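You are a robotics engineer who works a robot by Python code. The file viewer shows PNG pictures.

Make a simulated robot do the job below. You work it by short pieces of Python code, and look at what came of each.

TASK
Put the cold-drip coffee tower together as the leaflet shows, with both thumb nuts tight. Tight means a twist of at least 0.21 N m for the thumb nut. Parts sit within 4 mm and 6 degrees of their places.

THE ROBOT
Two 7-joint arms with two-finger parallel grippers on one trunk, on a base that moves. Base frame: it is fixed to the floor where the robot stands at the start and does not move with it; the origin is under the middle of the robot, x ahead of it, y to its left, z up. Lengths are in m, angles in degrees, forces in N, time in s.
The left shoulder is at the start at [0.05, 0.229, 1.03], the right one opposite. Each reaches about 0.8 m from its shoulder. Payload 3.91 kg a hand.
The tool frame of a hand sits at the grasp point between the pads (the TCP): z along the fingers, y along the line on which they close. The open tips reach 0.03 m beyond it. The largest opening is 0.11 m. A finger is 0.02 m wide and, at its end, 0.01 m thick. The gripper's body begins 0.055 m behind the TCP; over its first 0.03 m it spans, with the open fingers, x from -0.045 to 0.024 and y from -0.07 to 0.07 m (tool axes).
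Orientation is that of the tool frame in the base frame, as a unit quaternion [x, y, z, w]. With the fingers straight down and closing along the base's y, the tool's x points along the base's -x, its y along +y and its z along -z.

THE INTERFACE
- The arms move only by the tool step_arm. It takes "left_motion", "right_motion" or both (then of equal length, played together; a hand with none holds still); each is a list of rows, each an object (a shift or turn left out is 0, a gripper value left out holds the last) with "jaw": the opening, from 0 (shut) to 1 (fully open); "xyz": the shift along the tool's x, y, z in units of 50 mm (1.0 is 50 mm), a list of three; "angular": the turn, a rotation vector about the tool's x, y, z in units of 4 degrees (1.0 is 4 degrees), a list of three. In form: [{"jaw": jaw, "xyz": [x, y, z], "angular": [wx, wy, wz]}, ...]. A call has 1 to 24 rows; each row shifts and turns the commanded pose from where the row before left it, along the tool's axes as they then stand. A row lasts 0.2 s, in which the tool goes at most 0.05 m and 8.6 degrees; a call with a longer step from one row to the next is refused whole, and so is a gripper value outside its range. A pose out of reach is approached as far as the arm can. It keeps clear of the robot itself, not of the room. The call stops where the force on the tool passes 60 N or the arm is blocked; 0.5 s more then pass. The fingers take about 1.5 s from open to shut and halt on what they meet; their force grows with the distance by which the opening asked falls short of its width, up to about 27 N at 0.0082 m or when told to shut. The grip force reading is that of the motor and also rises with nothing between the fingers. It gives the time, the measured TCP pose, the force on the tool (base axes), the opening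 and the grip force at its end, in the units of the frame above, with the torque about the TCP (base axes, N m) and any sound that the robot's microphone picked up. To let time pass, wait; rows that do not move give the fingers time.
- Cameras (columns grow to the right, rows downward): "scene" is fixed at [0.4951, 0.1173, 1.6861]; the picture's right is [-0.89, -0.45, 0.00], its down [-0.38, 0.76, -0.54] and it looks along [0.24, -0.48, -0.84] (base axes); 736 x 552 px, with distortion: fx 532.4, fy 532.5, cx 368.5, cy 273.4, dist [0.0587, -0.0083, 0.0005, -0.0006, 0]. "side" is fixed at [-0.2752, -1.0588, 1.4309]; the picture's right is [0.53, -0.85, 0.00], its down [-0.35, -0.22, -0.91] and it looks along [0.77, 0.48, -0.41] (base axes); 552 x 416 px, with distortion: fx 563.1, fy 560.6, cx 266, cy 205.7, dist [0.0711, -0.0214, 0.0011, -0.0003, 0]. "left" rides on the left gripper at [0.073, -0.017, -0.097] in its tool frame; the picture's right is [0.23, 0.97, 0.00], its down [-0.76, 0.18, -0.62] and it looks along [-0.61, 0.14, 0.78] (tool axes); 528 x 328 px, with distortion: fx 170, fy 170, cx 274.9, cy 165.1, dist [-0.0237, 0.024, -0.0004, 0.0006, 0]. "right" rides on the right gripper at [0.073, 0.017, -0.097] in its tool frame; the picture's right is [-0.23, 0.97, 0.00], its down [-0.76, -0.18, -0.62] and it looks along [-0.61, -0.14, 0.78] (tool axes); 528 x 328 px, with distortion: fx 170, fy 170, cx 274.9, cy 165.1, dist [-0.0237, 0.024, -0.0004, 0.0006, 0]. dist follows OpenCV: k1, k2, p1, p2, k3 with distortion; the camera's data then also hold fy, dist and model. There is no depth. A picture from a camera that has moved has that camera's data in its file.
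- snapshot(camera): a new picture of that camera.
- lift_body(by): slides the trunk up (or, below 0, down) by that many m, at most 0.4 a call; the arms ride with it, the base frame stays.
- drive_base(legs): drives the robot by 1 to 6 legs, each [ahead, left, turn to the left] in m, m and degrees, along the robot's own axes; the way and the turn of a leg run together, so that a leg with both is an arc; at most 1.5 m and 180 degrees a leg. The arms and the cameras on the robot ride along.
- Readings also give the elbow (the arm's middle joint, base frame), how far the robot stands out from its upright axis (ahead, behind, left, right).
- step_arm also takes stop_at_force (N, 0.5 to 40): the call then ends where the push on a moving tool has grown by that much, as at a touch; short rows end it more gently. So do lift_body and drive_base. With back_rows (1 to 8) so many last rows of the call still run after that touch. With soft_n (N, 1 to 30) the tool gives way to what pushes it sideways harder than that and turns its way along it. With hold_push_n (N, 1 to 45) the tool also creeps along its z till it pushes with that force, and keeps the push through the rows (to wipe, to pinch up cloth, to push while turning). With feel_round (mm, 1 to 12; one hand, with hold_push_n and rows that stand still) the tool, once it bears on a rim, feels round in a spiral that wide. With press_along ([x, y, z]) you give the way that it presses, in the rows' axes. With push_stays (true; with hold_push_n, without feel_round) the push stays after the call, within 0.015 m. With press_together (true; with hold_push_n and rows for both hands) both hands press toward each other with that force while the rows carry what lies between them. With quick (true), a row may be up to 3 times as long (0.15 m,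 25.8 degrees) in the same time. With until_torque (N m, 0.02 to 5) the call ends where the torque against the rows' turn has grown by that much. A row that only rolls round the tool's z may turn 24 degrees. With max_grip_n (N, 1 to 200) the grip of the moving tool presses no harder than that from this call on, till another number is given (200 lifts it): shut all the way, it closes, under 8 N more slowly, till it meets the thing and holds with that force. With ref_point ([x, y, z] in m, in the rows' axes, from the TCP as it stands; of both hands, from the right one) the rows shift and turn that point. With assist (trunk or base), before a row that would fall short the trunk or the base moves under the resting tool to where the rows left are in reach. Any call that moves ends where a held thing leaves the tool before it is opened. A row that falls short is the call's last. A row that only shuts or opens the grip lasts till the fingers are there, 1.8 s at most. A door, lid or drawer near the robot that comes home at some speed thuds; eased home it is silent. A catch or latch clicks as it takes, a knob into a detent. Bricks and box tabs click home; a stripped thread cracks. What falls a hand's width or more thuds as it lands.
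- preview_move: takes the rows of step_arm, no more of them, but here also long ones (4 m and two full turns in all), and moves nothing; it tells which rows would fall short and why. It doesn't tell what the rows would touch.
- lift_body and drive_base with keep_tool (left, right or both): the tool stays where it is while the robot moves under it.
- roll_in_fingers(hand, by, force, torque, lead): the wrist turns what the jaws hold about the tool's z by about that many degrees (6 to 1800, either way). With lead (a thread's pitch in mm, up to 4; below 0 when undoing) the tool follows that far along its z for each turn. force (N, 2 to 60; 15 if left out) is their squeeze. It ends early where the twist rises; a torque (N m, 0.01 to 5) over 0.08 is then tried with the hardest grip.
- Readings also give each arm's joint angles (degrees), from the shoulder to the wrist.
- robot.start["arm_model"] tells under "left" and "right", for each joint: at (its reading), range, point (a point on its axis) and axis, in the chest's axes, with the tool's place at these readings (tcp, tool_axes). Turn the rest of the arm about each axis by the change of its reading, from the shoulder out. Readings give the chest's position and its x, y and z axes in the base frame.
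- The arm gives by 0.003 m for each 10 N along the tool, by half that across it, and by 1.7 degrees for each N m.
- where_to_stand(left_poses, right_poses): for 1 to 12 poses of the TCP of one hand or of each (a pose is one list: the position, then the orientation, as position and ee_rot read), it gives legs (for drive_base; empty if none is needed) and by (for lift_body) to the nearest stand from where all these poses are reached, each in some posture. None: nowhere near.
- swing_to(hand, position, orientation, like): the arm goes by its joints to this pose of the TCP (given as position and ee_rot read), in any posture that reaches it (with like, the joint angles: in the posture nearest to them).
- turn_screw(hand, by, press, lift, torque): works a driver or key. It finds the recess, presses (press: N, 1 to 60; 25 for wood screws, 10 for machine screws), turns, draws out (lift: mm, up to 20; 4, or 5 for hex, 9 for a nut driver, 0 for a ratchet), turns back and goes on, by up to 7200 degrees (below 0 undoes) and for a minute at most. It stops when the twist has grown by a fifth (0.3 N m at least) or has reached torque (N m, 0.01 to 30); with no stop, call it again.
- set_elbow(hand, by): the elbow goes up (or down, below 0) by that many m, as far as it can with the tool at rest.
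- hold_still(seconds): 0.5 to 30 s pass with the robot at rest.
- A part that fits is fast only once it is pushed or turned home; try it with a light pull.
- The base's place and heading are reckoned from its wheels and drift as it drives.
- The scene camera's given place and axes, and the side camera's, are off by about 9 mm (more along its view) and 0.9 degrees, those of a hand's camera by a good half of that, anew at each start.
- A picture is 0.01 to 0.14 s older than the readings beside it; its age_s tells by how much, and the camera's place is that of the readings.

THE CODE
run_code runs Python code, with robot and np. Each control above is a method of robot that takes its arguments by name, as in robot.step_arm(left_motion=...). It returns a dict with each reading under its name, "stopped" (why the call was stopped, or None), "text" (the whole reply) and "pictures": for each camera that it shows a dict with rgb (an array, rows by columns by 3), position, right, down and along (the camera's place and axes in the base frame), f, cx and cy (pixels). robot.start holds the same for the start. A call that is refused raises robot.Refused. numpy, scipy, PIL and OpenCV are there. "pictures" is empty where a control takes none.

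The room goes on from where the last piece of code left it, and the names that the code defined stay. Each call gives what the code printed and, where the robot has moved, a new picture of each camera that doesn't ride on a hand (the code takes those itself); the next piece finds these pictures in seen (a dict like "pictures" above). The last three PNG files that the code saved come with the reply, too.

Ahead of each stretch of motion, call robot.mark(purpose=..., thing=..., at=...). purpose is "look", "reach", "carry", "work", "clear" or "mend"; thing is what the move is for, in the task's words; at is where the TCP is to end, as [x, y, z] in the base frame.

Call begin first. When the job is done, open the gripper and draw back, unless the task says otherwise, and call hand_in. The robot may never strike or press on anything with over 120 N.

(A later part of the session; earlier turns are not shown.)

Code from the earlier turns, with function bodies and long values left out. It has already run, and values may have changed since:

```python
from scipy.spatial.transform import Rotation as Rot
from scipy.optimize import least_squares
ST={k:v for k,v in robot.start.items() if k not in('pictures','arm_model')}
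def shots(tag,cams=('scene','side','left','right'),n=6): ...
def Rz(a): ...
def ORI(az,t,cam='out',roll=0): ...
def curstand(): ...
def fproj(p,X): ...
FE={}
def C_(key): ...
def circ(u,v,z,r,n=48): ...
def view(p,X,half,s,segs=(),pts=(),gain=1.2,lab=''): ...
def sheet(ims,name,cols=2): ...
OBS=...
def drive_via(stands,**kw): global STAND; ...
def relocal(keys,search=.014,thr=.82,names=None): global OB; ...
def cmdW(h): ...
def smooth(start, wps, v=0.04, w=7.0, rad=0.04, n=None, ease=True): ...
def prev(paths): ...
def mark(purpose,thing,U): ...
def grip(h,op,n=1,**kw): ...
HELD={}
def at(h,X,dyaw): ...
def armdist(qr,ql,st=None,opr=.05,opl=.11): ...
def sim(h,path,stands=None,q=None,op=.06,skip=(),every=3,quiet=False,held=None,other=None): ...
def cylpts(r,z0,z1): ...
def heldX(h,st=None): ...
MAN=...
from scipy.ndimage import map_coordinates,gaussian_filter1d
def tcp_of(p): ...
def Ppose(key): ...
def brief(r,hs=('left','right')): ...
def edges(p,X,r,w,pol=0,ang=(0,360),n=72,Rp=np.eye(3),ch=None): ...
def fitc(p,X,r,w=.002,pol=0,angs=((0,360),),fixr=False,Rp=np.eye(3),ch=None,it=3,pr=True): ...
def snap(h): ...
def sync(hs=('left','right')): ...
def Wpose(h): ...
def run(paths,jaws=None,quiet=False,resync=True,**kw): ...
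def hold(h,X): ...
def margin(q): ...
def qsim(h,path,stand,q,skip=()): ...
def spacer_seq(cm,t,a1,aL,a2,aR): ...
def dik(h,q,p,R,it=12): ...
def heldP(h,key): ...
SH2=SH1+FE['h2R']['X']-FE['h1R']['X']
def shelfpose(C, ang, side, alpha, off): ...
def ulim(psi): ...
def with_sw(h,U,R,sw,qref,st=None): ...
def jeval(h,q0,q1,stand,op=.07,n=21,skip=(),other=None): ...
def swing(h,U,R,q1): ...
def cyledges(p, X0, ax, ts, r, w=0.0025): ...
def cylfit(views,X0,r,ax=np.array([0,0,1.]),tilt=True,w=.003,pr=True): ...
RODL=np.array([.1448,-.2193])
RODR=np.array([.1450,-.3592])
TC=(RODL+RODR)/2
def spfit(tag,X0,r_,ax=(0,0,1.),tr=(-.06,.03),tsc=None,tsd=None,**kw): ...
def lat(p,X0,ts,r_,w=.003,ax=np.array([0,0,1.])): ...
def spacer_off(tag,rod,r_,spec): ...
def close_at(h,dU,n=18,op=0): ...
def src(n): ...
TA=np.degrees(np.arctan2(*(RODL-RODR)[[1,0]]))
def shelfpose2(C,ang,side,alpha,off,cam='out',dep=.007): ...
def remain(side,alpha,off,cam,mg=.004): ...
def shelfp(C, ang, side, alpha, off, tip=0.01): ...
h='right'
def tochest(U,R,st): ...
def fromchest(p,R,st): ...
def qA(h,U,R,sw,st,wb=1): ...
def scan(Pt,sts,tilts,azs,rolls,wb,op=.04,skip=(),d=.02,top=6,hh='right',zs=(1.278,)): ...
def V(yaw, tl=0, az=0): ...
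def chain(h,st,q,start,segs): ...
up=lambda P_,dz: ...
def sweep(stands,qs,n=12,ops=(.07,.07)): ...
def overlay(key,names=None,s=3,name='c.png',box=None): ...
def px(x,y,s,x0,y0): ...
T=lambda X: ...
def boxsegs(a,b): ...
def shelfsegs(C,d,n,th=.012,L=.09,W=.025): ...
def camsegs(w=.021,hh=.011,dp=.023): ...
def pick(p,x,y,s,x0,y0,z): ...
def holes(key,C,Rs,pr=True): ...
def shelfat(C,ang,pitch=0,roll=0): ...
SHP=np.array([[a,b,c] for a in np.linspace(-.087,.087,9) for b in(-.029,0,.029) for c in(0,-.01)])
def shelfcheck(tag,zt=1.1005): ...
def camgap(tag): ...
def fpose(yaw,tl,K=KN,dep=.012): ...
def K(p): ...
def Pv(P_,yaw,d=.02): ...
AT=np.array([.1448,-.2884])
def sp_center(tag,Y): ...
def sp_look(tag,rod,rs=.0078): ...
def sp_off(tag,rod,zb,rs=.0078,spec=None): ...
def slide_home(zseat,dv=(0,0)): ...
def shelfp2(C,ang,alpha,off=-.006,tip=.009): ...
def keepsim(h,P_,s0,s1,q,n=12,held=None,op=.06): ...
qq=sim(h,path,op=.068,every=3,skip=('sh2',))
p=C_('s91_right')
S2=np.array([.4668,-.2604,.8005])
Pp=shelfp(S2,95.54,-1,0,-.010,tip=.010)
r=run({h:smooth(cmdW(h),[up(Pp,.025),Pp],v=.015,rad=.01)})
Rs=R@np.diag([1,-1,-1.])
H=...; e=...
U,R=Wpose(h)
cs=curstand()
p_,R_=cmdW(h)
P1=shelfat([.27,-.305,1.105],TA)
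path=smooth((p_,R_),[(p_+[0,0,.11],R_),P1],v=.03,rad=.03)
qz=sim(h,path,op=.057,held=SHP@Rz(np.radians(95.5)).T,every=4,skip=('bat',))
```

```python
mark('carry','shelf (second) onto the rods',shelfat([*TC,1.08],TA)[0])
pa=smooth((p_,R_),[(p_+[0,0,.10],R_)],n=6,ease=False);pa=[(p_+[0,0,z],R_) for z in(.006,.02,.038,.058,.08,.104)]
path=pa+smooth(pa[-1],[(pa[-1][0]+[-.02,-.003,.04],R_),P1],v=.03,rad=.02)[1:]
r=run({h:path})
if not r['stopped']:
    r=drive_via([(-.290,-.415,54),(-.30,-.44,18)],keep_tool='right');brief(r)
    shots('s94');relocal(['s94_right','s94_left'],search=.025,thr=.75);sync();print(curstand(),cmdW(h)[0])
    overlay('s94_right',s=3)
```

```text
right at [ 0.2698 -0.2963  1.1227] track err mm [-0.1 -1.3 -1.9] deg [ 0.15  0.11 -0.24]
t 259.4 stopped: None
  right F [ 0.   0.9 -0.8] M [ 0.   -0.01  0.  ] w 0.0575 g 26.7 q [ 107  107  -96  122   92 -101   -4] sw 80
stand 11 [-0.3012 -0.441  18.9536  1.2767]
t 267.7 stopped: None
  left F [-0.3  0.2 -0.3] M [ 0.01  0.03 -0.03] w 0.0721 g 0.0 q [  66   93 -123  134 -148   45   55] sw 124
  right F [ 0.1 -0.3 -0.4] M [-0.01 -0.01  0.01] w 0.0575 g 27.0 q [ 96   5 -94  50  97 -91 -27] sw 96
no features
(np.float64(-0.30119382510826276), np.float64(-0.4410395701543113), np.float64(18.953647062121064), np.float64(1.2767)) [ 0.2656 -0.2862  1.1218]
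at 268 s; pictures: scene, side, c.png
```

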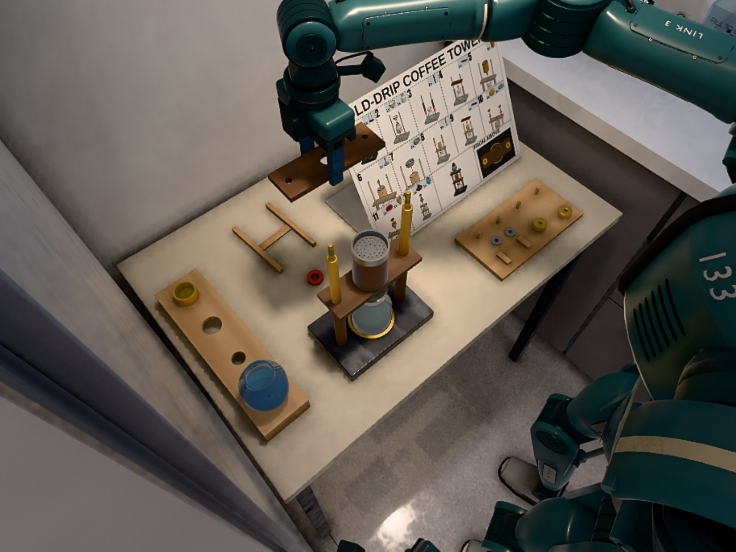

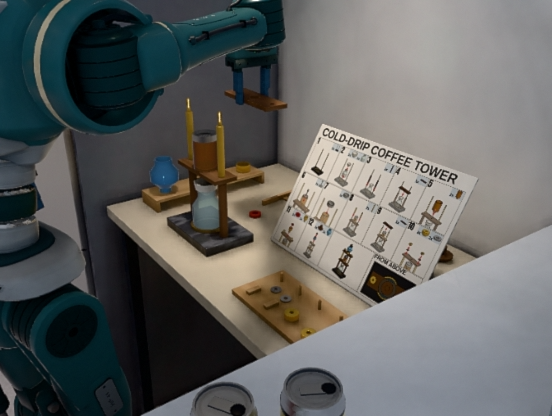

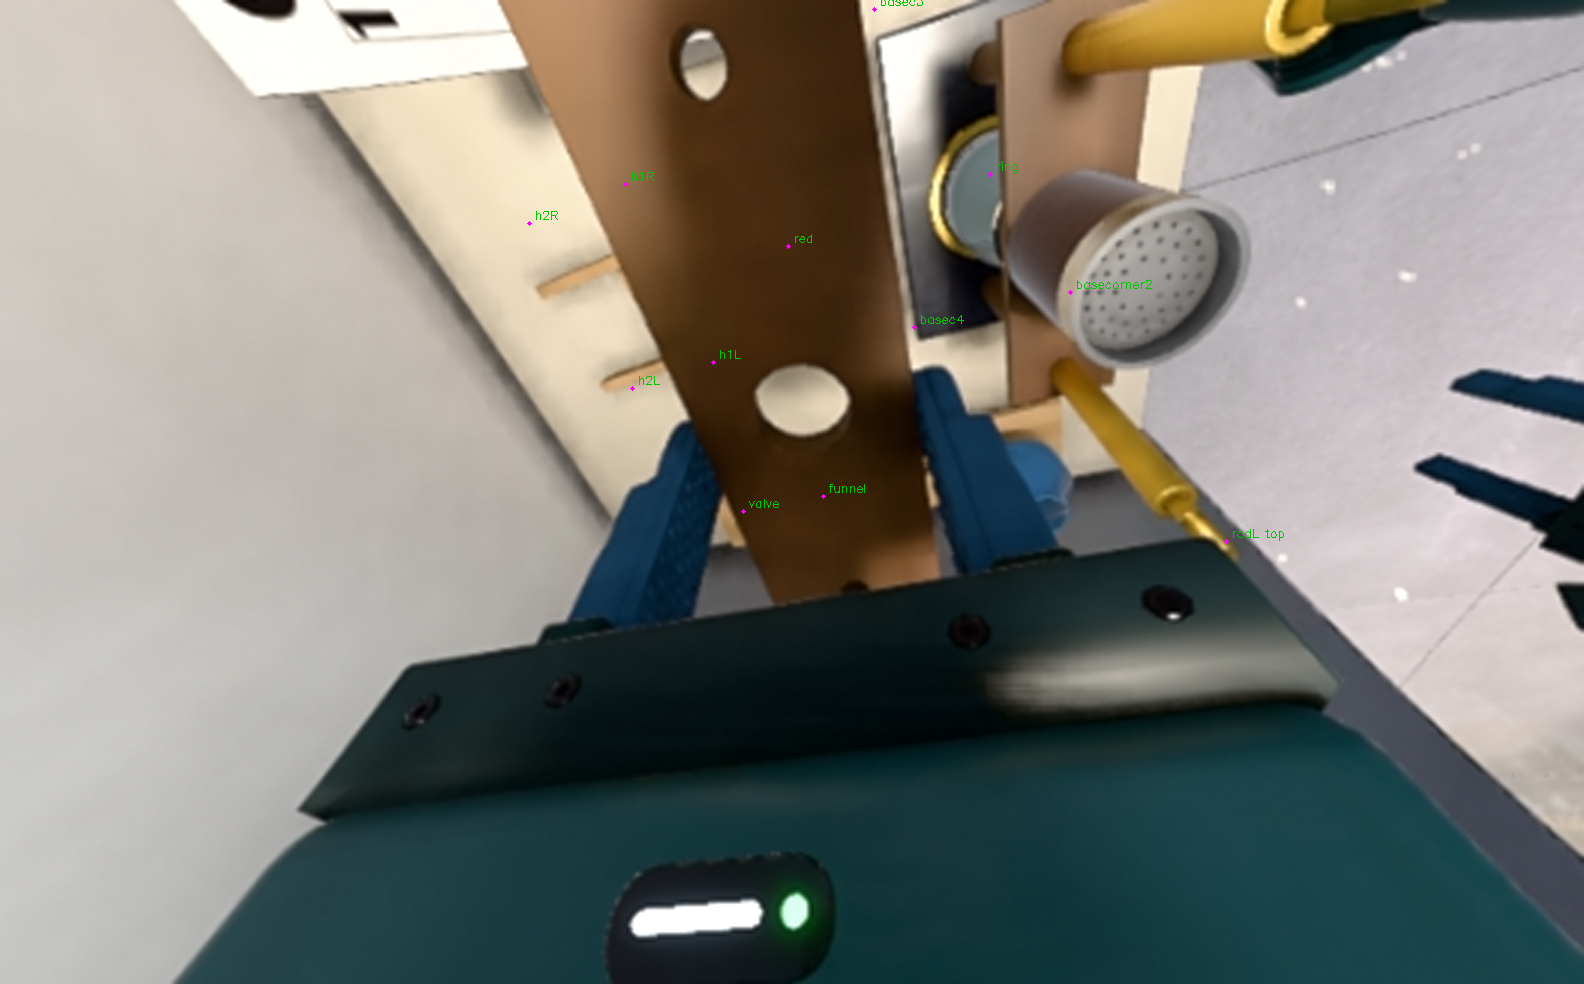

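```python
I3=np.eye(3)
p=C_('s90_right');a=fitc(p,[*RODR,1.0695],.0078,w=.002,fixr=True);sv=fitc(p,[*AT,1.0365],.0285,w=.003,angs=((100,260),))
fitc(C_('s94_scene'),[*AT,1.0365],.0285,w=.002);fitc(C_('s94_scene'),[*RODL,1.0695],.0078,w=.002,angs=((40,220),),fixr=True)
FE['yeLt']=dict(X=np.array([*RODL,1.0695]),r=.008,Rp=I3,uv=None);FE['yeRt']=dict(X=np.array([*RODR,1.0695]),r=.008,Rp=I3,uv=None)
for n,(x,y) in {'basec3':(879,39),'basec4':(919,339),'yeLt':(1177,500)}.items(): MAN.append(('s94_right',n,px(x,y,3,0,0),.5))
relocal(['s94_right'],search=.006,thr=.8);sync();print(curstand(),cmdW(h)[0])
U,R=Ppose('s94_right');Rs=R@np.diag([1,-1,-1.]);C=U+R@HELD[h][0]
H=holes('s94_right',C,Rs);print([(R.T@(a[0]-U)).round(4) for a in H])
sg=shelfsegs(C,R[:,0],R[:,1],.01,.087,.0287)+[circ(*(C+R[:,0]*t),.0048) for t in(.07,-.07)]
sheet([view(C_('s94_scene'),C,66,7,sg,gain=1.4),view(C_('s94_side'),C,42,11,sg,gain=1.4)],'a.png');overlay('s94_right',s=3,box=(270,0,528,220))
```

```text
fit s90 right [ 0.1451 -0.3596  1.0695] r 0.0078 mad mm 0.3 72
   fit s90 right [ 0.1447 -0.2888  1.0365] r 0.0257 mad mm 0.31 32
   fit s94 scene [ 0.1439 -0.2877  1.0365] r 0.0271 mad mm 0.39 72
   fit s94 scene [ 0.1449 -0.219   1.0695] r 0.0078 mad mm 0.22 36
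stand 11 cor mm/deg [ 3.11 -4.3   0.32] +- [0.85 1.05 0.23] {'s94_right': (3, 0.07)}
(np.float64(-0.30083533482986746), np.float64(-0.4462782790929909), np.float64(18.287424090001085), np.float64(1.2767)) [ 0.2677 -0.298   1.1218]
   fit s94 right [ 0.2671 -0.3778  1.102 ] r 0.0041 mad mm 0.12 72
   fit s94 right [ 0.2679 -0.3082  1.1022] r 0.0126 mad mm 0.1 72
   fit s94 right [ 0.268  -0.2375  1.1024] r 0.0048 mad mm 0.07 32
[array([0.0798, 0.0011, 0.0196]), array([ 0.0102, -0.    ,  0.0196]), array([-0.0605, -0.0005,  0.0196])]
at 268 s; pictures: a.png, c.png
```

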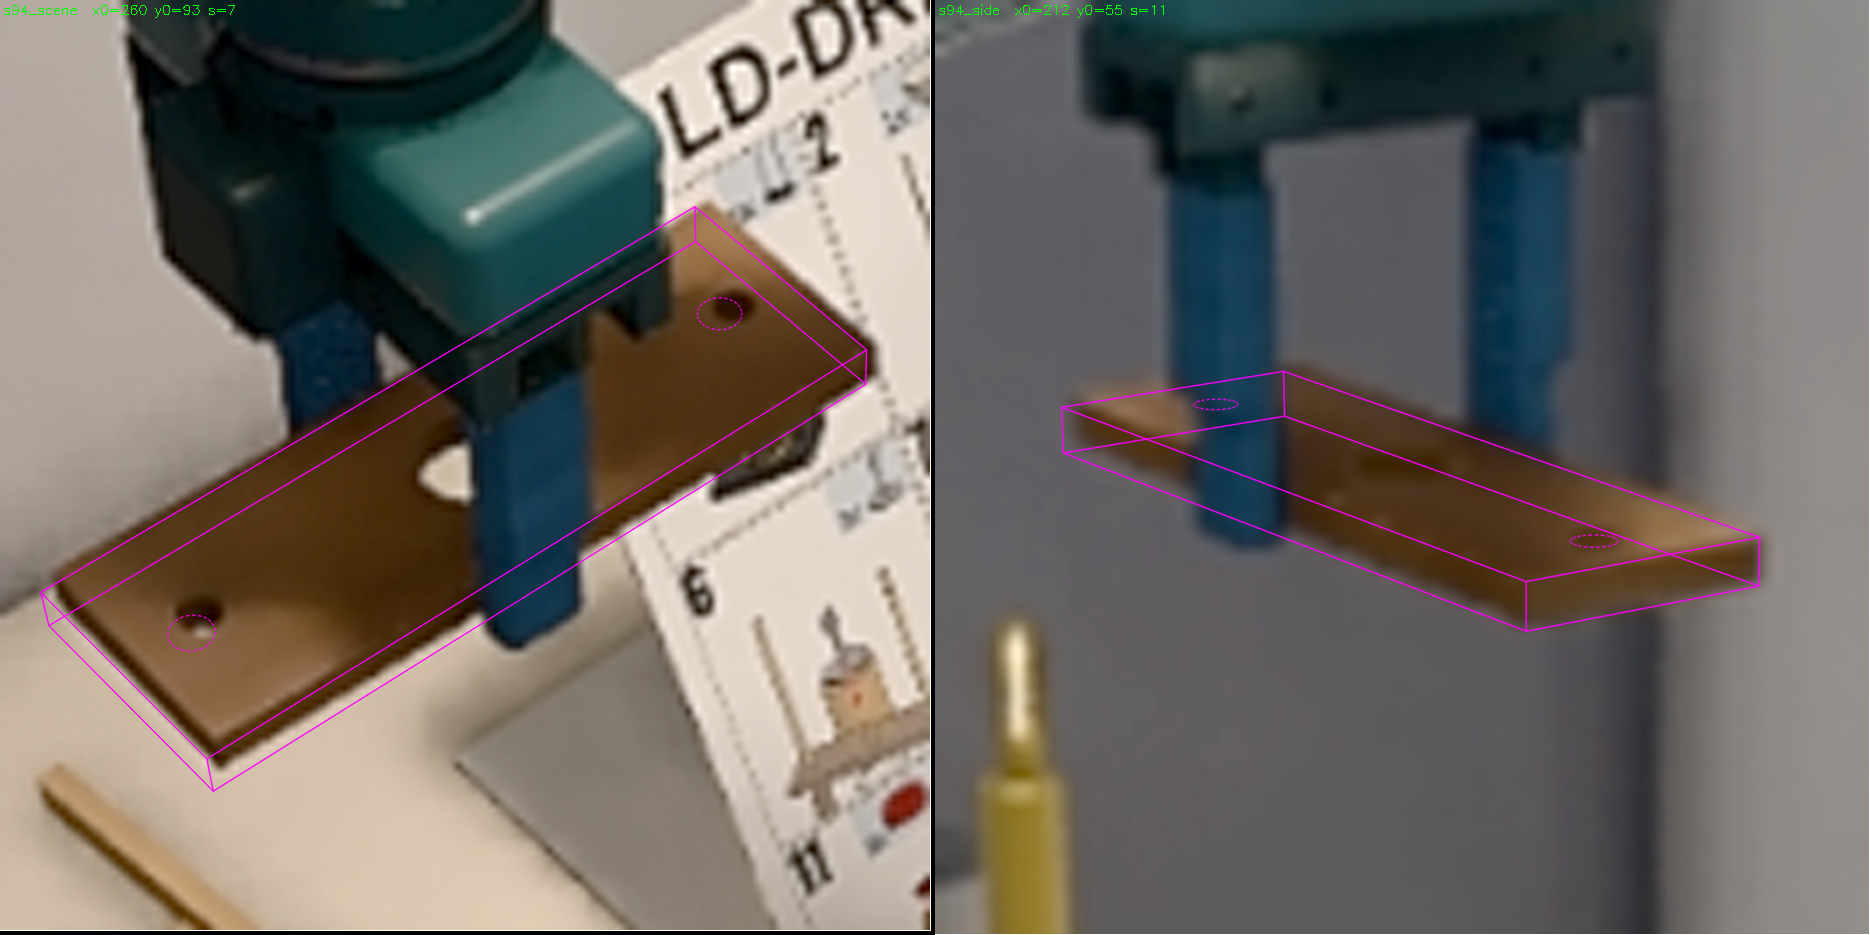

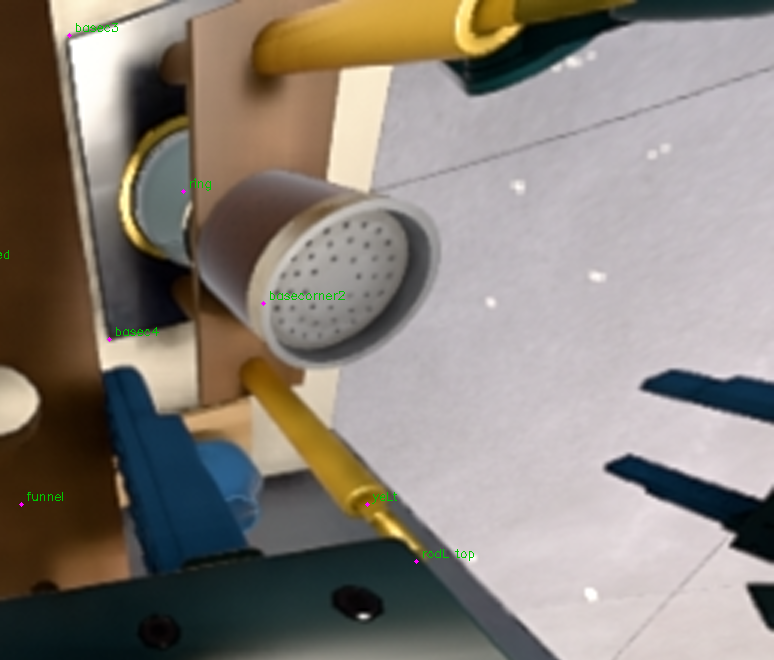

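```python
q=C_('s94_scene');s=C_('s94_side')
obs=[(q,(-.07,0,0),px(198,612,7,260,93)),(q,(.07,0,0),px(733,305,7,260,93)),(q,(-.0865,-.0287,0),px(53,580,7,260,93)),(q,(-.0865,.0287,0),px(214,738,7,260,93)),(q,(.0865,-.0287,0),px(706,201,7,260,93)),(q,(.0865,.0287,0),px(877,345,7,260,93)),
 (s,(.0865,-.0287,0),px(1763-935,537,11,212,55)),(s,(.0865,.0287,0),px(1527-935,582,11,212,55)),(s,(-.0865,.0287,0),px(1070-935,398,11,212,55)),(s,(-.0865,-.0287,0),px(1287-935,362,11,212,55)),(s,(0,0,0),px(1403-935,465,11,212,55))]
def fitpose(obs,C,R):
    def f(x):
        R1=Rot.from_rotvec(x[3:]).as_matrix()@R
        return np.r_[np.concatenate([fproj(c,C+x[:3]+R1@np.array(P_))[0]-uv for c,P_,uv in obs])/.3,x[3:5]/.01]
    s_=least_squares(f,np.zeros(6),x_scale=.001);print('dC mm',(s_.x[:3]*1e3).round(2),'rot deg',np.degrees(s_.x[3:]).round(2),'res px',np.abs(s_.fun[:-2]*.3).mean().round(2));return s_.x
x=fitpose(obs,C,R)
```

```text
dC mm [-0.36 -2.77  1.73] rot deg [ 0.6   0.44 -0.46] res px 0.2
at 268 s; pictures: none, as the robot has not moved
```

```python
Pm=shelfat([TC[0]+.0004,TC[1]+.0028,1.1155],TA+.45)
p_,R_=cmdW(h)
path=smooth((p_,R_),[(Pm[0]+[.065,-.003,.006],Pm[1]),(Pm[0]+[.02,0,.005],Pm[1]),Pm],v=.025,rad=.012)
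r=run({h:path})
shots('s95',('right','scene','side'),n=10);shelfcheck('s95')
```

```text
right at [ 0.1456 -0.2779  1.1356] track err mm [ 0.5 -1.4  0.5] deg [ 0.21 -0.12 -0.31]
t 269.5 stopped: None
  right F [ 1.2  0.1 -0.9] M [ 0.   -0.01  0.01] w 0.0575 g 26.8 q [ 99   9 -93  79  98 -90  -2] sw 96
holeR-rod [1.03 1.42] holeL-rod [0.67 1.52] z 1.1157 1.1162
at 270 s; pictures: scene, side, a.png
```

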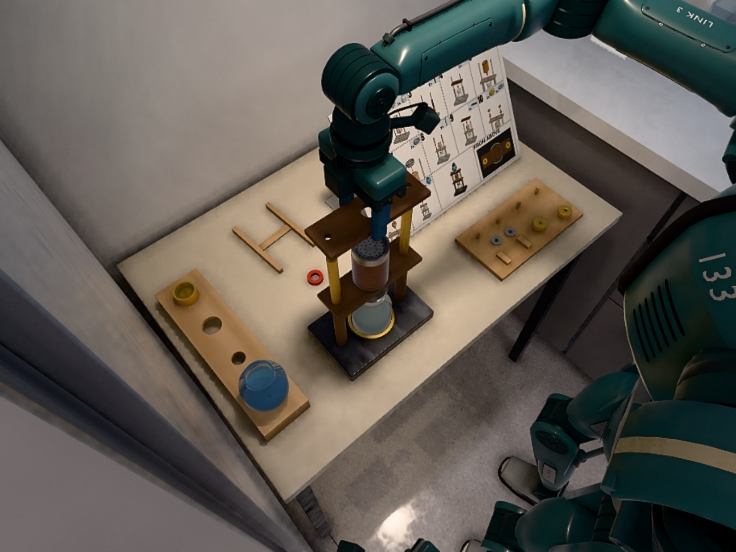

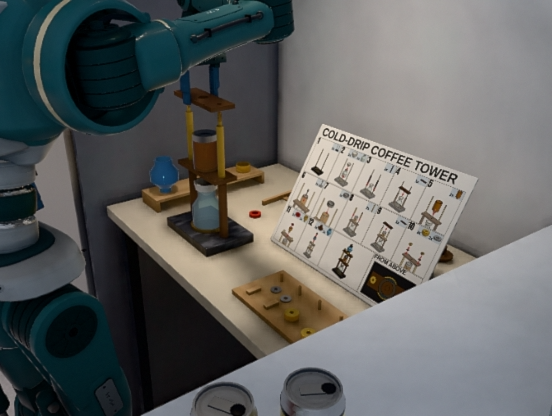

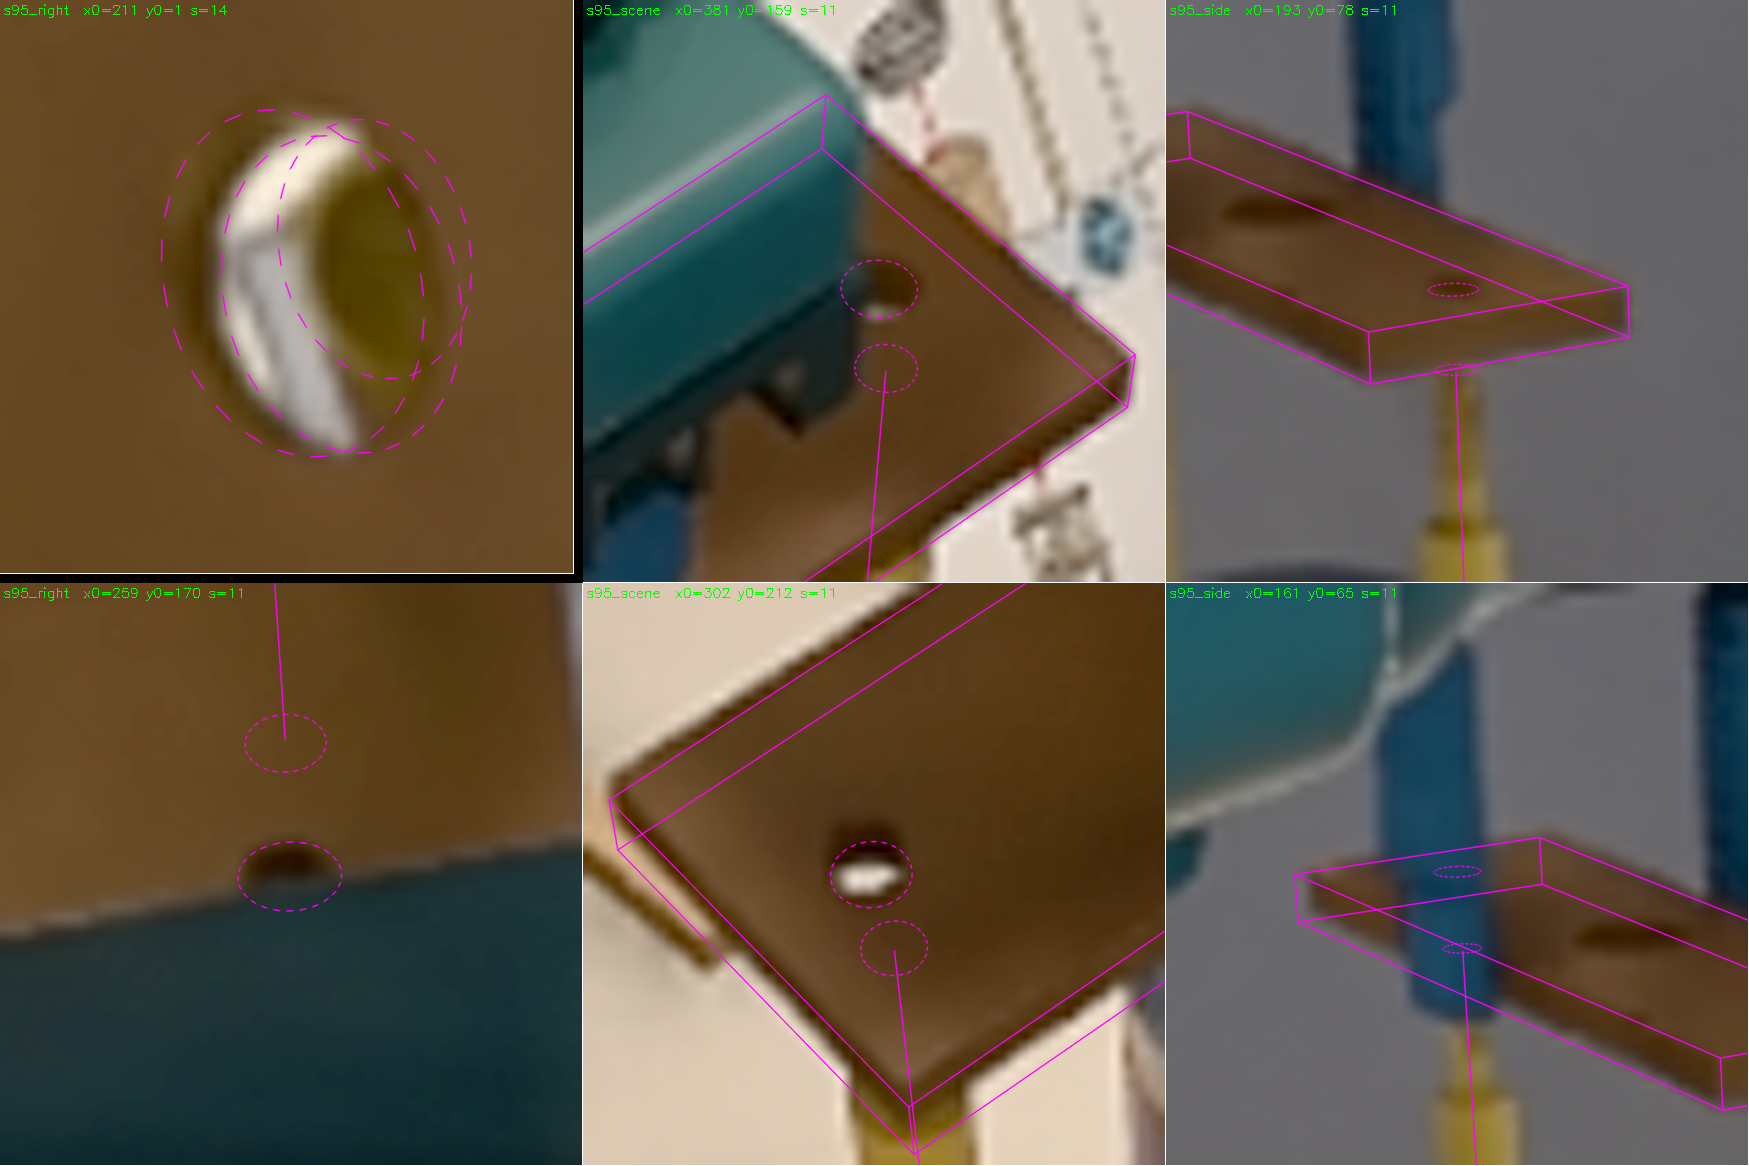

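```python
def line_edges(p,A,B,n=10,w=4):
    img=p['rgb'].astype(float);P_=A+(B-A)*np.linspace(0,1,n)[:,None];uv=fproj(p,P_);t=uv[-1]-uv[0];t/=np.linalg.norm(t);nn=np.array([-t[1],t[0]]);ss=np.linspace(-w,w,33);out=[]
    for i in range(n):
        Y=uv[i]+ss[:,None]*nn;I=np.stack([map_coordinates(img[...,c],[Y[:,1],Y[:,0]],order=3,mode='nearest') for c in range(3)],-1)
        g=np.linalg.norm(np.gradient(gaussian_filter1d(I,1.5,axis=0),axis=0),axis=1);j=g.argmax()
        if 0<j<32: out.append((i/(n-1),uv[i]+nn*(ss[j]+.25*.5*(g[j-1]-g[j+1])/(g[j-1]-2*g[j]+g[j+1]-1e-9)),nn))
    return out
Lh,Wh,Th=.0865,.0287,.01
EDG={'scene':[((-.083,-Wh,0),(-.05,-Wh,0)),((-Lh,-.025,0),(-Lh,.02,0)),((-.055,Wh,Th),(-.025,Wh,Th)),((.045,Wh,Th),(.058,Wh,Th)),((.074,Wh,Th),(.084,Wh,Th)),((Lh,-.012,0),(Lh,.024,0))],
 'side':[((-.08,-Wh,0),(-.045,-Wh,0)),((.02,-Wh,0),(.082,-Wh,0)),((.02,Wh,Th),(.08,Wh,Th)),((Lh,-.026,Th),(Lh,-.008,Th)),((Lh,.008,Th),(Lh,.026,Th)),((Lh,-Wh,.003),(Lh,-Wh,.007))]}
def shelffit(tag,off):
    U,R=Ppose(tag+'_right');C=U+R@np.array(off)
    for it in range(2):
        ob=[]
        for c,es in EDG.items():
            p=C_(tag+'_'+c)
            for A,B in es:
                A,B=np.array(A),np.array(B)
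                for t,uv,nn in line_edges(p,C+R@A,C+R@B,w=3 if it==0 else 2): ob.append((p,A+(B-A)*t,uv,nn))
        def f(x):
            R1=Rot.from_rotvec(x[3:]).as_matrix()@R
            return np.r_[[(fproj(p,C+x[:3]+R1@P_)[0]-uv)@nn/.2 for p,P_,uv,nn in ob],x[3:5]/.004]
        s_=least_squares(f,np.zeros(6),x_scale=.001,loss='soft_l1');C=C+s_.x[:3];R=Rot.from_rotvec(s_.x[3:]).as_matrix()@R
    HR,HL=C+R[:,0]*.07+R[:,2]*.01,C-R[:,0]*.07+R[:,2]*.01
    print(tag,'R',((HR[:2]-RODR)*1e3).round(2),'L',((HL[:2]-RODL)*1e3).round(2),'zb',HR[2].round(4),HL[2].round(4),'tilt',np.degrees(R[:2,2]).round(2),'res',np.median(np.abs(s_.fun)*.2).round(2));return HR,HL
for t in('s42','s43','s44'): shelffit(t,[.0102,0,.0205])
shelffit('s95',HELD[h][0])
```

```text
s42 R [ 1.89 -0.29] L [ 2.73 -0.2 ] zb 1.108 1.1066 tilt [-0.51 -0.59] res 0.15
s43 R [0.55 0.11] L [0.02 0.2 ] zb 1.1033 1.1013 tilt [-0.28 -0.81] res 0.12
s44 R [ 0.49 -0.53] L [ 0.53 -0.44] zb 1.063 1.0609 tilt [-0.22 -0.84] res 0.18
s95 R [1.11 1.53] L [3.42 1.62] zb 1.1063 1.1061 tilt [ 0.29 -0.06] res 0.19
at 270 s; pictures: none, as the robot has not moved
```

```python
def nudge(dU,dyaw=0,about=None):
    p_,R_=cmdW(h);c=p_+R_@HELD[h][0] if about is None else np.array(about);Rr=Rz(np.radians(dyaw));return (c+Rr@(p_-c)+np.array(dU),Rr@R_)
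Pm=nudge([-.0023,-.0006,-.003],.72)
r=run({h:smooth(cmdW(h),[Pm],n=2,ease=False)})
shots('s96',('right','scene','side'),n=10);shelfcheck('s96');shelffit('s96',HELD[h][0])
```

```text
right at [ 0.1438 -0.2777  1.1335] track err mm [0.7 0.7 0.9] deg [-0.06  0.01  0.02]
t 270.4 stopped: None
  right F [-0.8  0.5 -0.9] M [ 0.01  0.04 -0.02] w 0.0575 g 26.5 q [ 98   9 -93  80  98 -90  -2] sw 96
holeR-rod [0.34 1.53] holeL-rod [-1.83  1.61] z 1.1137 1.1141
s96 R [-0.54  0.79] L [-0.48  0.89] zb 1.1042 1.1046 tilt [0.14 0.16] res 0.16
at 270 s; pictures: scene, side, a.png
```

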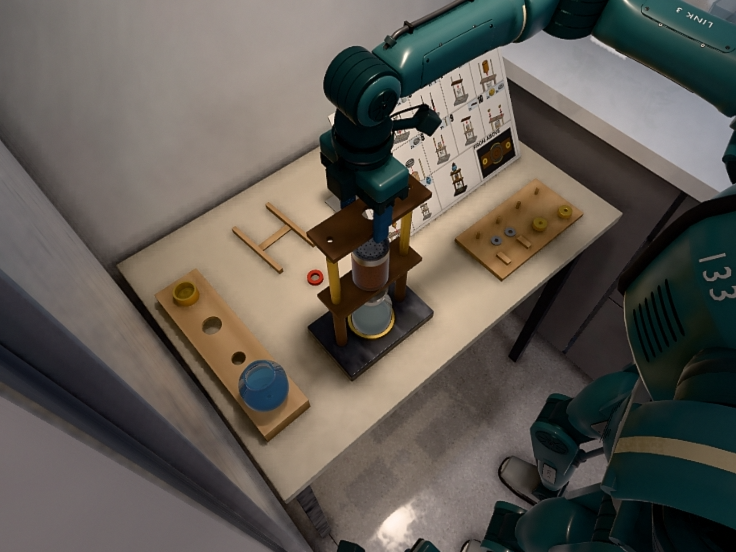

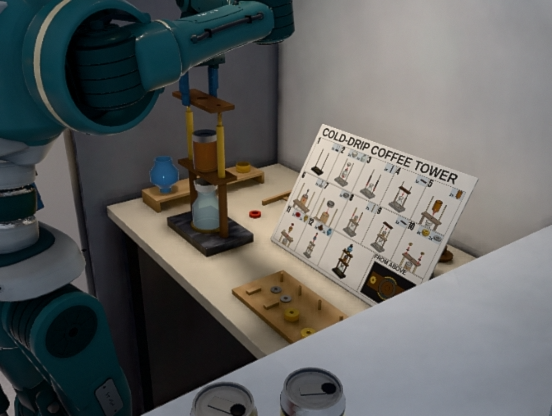

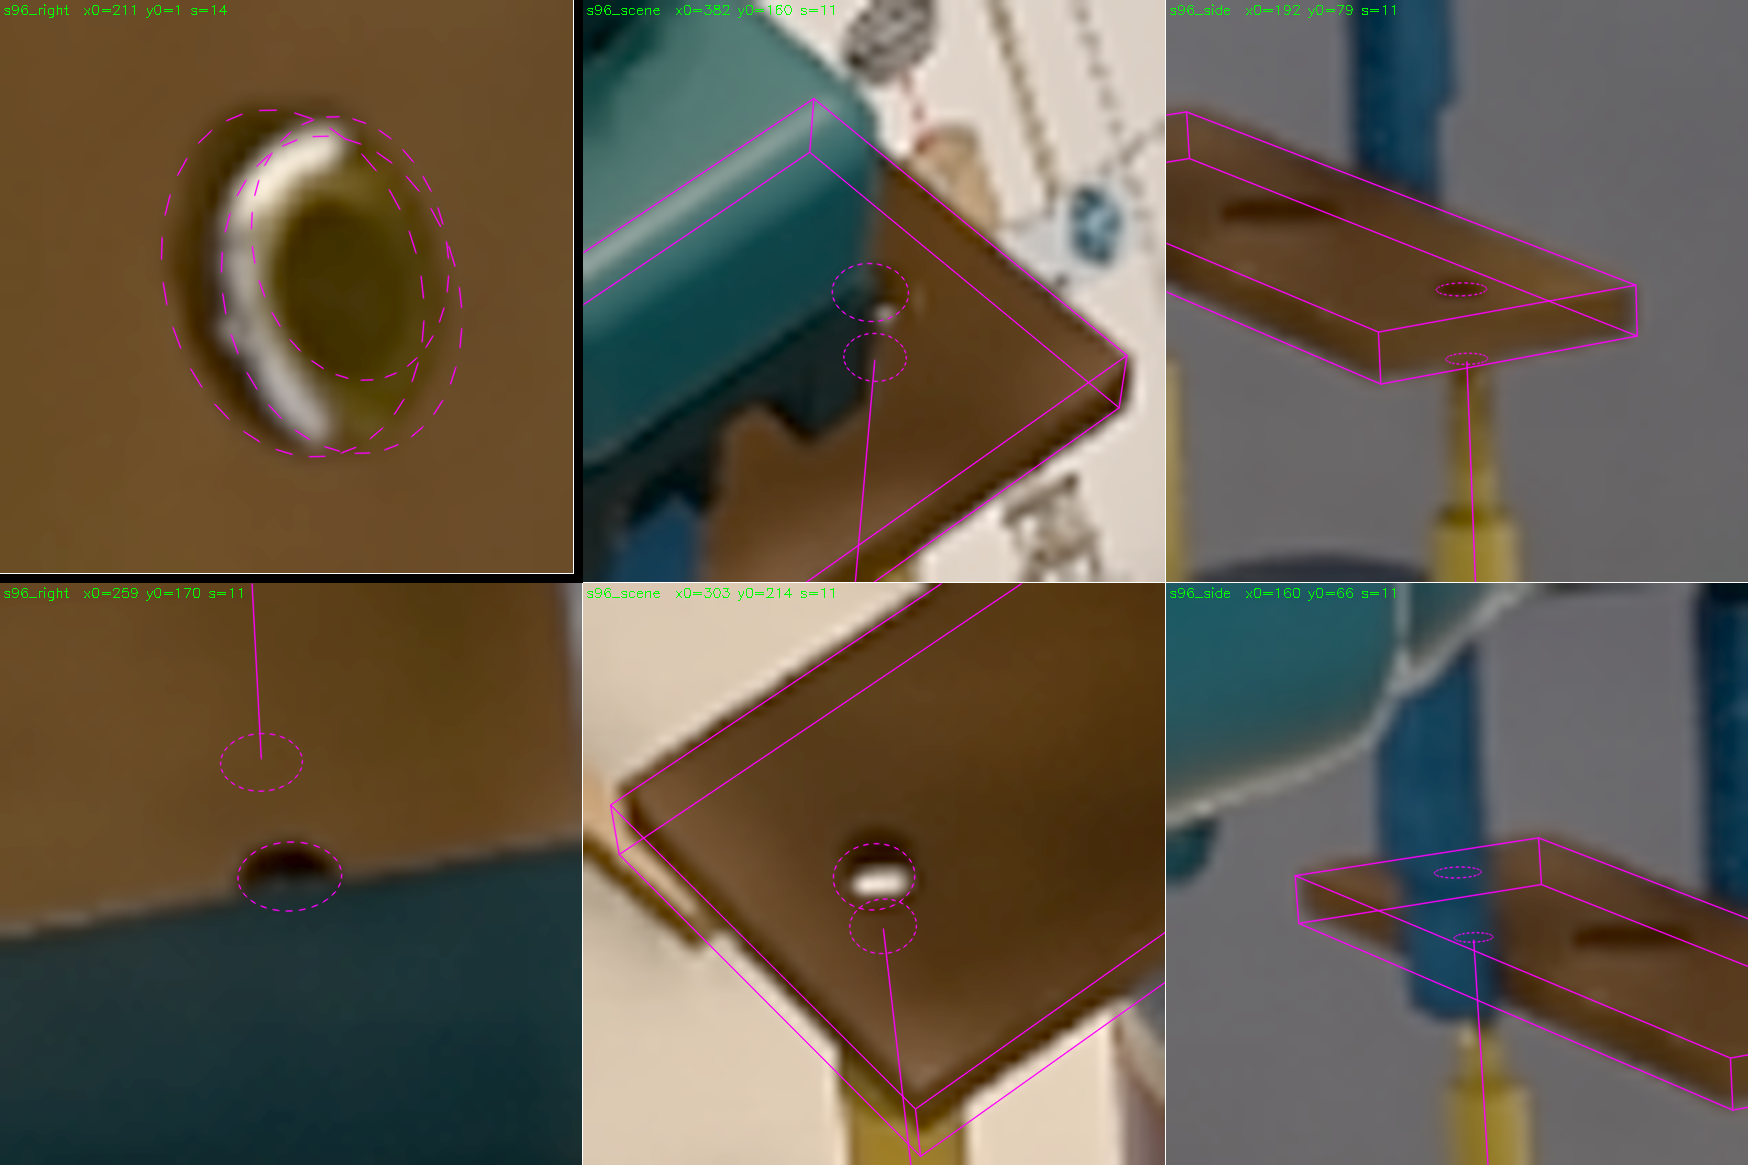

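```python
p_,R_=cmdW(h);dd=np.array([.0005,-.0002,0])
r=run({h:[(p_+dd+[0,0,-.004*i],R_) for i in range(1,11)]},stop_at_force=3)
shots('s97',('right','scene','side'),n=8);shelfcheck('s97');shelffit('s97',HELD[h][0])
```

```text
right at [ 0.1437 -0.2779  1.1079] track err mm [-0.6  0.1 14.4] deg [-0.01 -0.08 -0.01]
t 272.6 stopped: stopped in row 8 (right hand): the force on the tool changed by as much as was asked; the commanded pose now lies on the row's line, as far along as the tool got
  right F [ 0.4 -0.4  0.5] M [-0.03  0.02  0.01] w 0.0575 g 26.5 q [ 96   9 -94  80  96 -88  -2] sw 96
  > stopped in row 8 (right hand): the force on the tool changed by as much as was asked; the commanded pose now lies on the row's line, as far along as the tool got
holeR-rod [0.23 1.38] holeL-rod [-1.92  1.46] z 1.0881 1.0885
s97 R [-0.34  1.21] L [-0.1  1.3] zb 1.0789 1.0773 tilt [ 0.28 -0.65] res 0.17
at 273 s; pictures: scene, side, a.png
```

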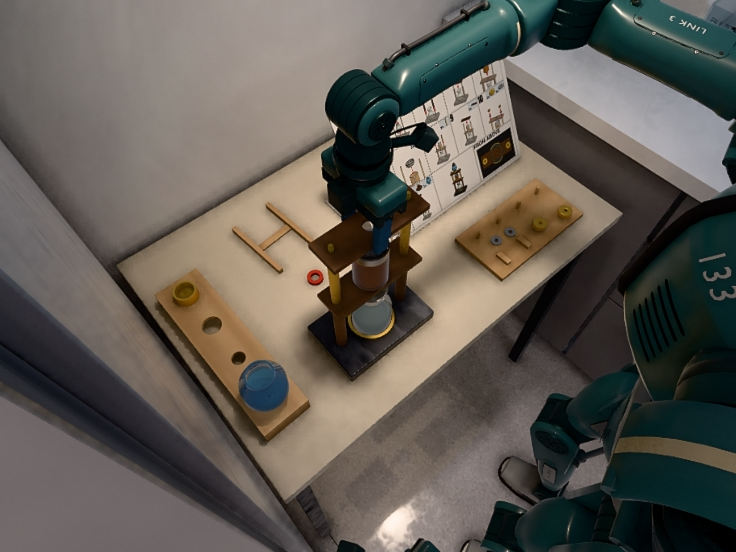

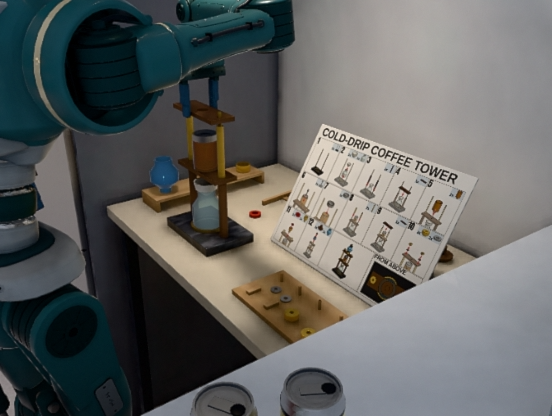

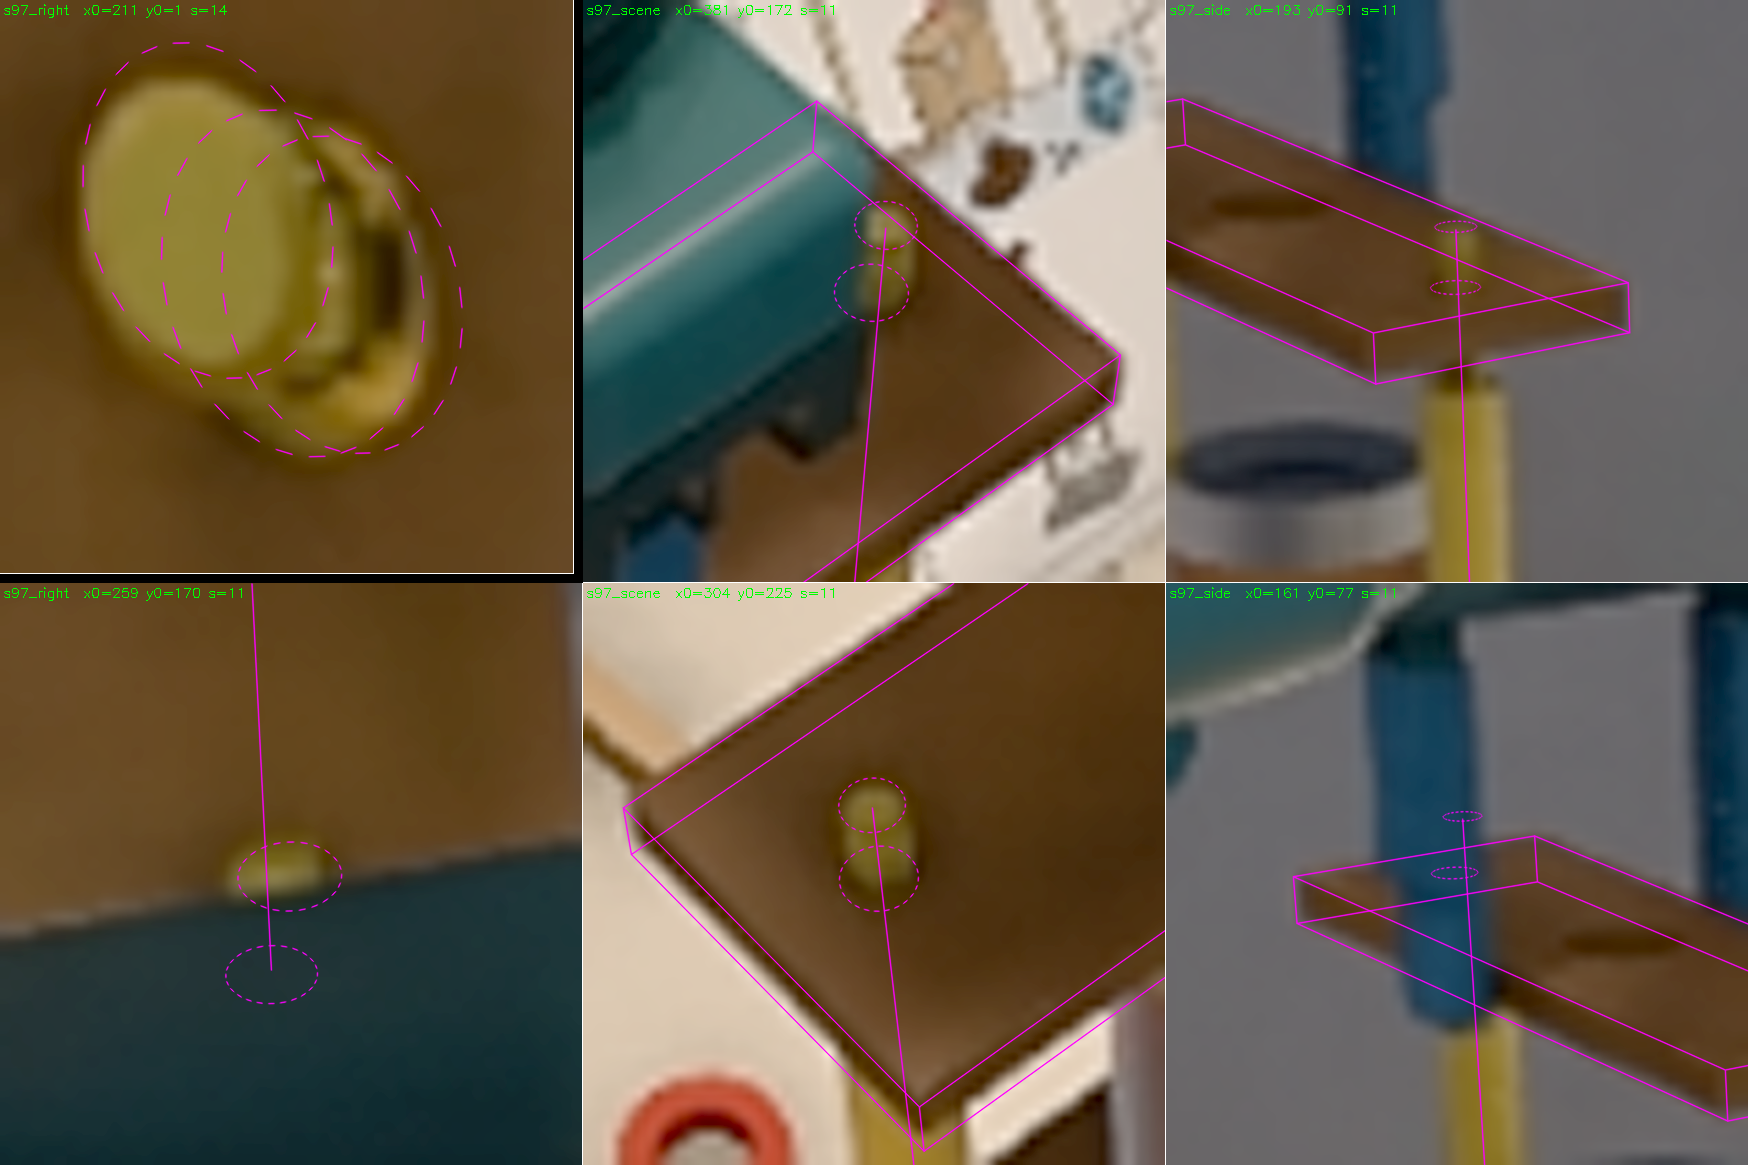

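```python
for t,off,zt in(('s44',[.0102,0,.0205],1.1005),('s97',HELD[h][0],1.1005)):
    p=C_(t+'_right');U,R=Ppose(t+'_right');C=U+R@np.array(off);HR=C+R[:,0]*.07
    a=fitc(p,[*RODR,zt],.0033,w=.0016,angs=((-120,100),));a=fitc(p,a[0],a[1],w=.0007,angs=((-120,100),))
    print(t,'rod top in tool',(R.T@(a[0]-U)).round(4),'tool z',np.degrees(R[:2,2]).round(2))
p=C_('s95_right');U,R=Ppose('s95_right');C=U+R@HELD[h][0];HR=C+R[:,0]*.07
a=fitc(p,HR+R[:,2]*.01,.0048,w=.001,angs=((-80,60),),fixr=True);print('hole bottom in tool',(R.T@(a[0]-U)).round(4))
p=C_('s94_right');U,R=Ppose('s94_right');C=U+R@HELD[h][0];HR=C+R[:,0]*.07
a=fitc(p,HR,.0048,w=.001,angs=((110,250),),fixr=True);print('hole top in tool',(R.T@(a[0]-U)).round(4))
a=fitc(p,HR+R[:,2]*.01,.0048,w=.001,angs=((-80,60),),fixr=True);print('hole bottom in tool',(R.T@(a[0]-U)).round(4))
print(r['right_force'],r['right_ft_torque'])
```

```text
fit s44 right [ 0.1441 -0.3583  1.1005] r 0.003 mad mm 0.04 44
   fit s44 right [ 0.1441 -0.3583  1.1005] r 0.003 mad mm 0.04 44
s44 rod top in tool [ 0.079   0.0001 -0.0076] tool z [ 0.05 -0.07]
   fit s97 right [ 0.1458 -0.3591  1.1005] r 0.0034 mad mm 0.07 44
   fit s97 right [ 0.1458 -0.3591  1.1005] r 0.0034 mad mm 0.07 44
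s97 rod top in tool [ 0.0812 -0.0007  0.0072] tool z [0.2  0.14]
   fit s95 right [ 0.146  -0.3578  1.1057] r 0.0048 mad mm 0.05 28
hole bottom in tool [ 0.0801 -0.      0.0296]
   fit s94 right [ 0.2679 -0.3781  1.102 ] r 0.0048 mad mm 0.06 28
hole top in tool [0.0802 0.0003 0.0196]
   fit s94 right [ 0.2682 -0.3783  1.092 ] r 0.0048 mad mm 0.02 28
hole bottom in tool [ 0.0803 -0.      0.0296]
[0.2, -0.5, 0.5] [-0.02, 0.03, 0.01]
at 273 s; pictures: none, as the robot has not moved
```

```python
p_,R_=cmdW(h);dd=np.array([.0006,-.001,0])
r=run({h:[(p_+dd+[0,0,.0003],R_)]+[(p_+dd+[0,0,-.003*i],R_) for i in range(1,6)]},stop_at_force=3)
shots('s98',('right','scene','side'),n=8);shelfcheck('s98');shelffit('s98',HELD[h][0])
```

```text
right at [ 0.1436 -0.2783  1.1081] track err mm [-0.7  0.5 15.2] deg [ 0.08  0.06 -0.03]
t 273.7 stopped: stopped in row 3 (right hand): the force on the tool changed by as much as was asked; the commanded pose now lies on the row's line, as far along as the tool got
  right F [ 0.2  0.1 -0.5] M [-0.02 -0.01 -0.01] w 0.0575 g 27.0 q [ 96   9 -94  80  96 -88  -2] sw 96
  > stopped in row 3 (right hand): the force on the tool changed by as much as was asked; the commanded pose now lies on the row's line, as far along as the tool got
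holeR-rod [0.03 0.96] holeL-rod [-2.05  1.04] z 1.0882 1.0887
s98 R [-0.36  0.3 ] L [-0.34  0.39] zb 1.0791 1.0769 tilt [ 0.25 -0.89] res 0.16
at 274 s; pictures: scene, side, a.png
```

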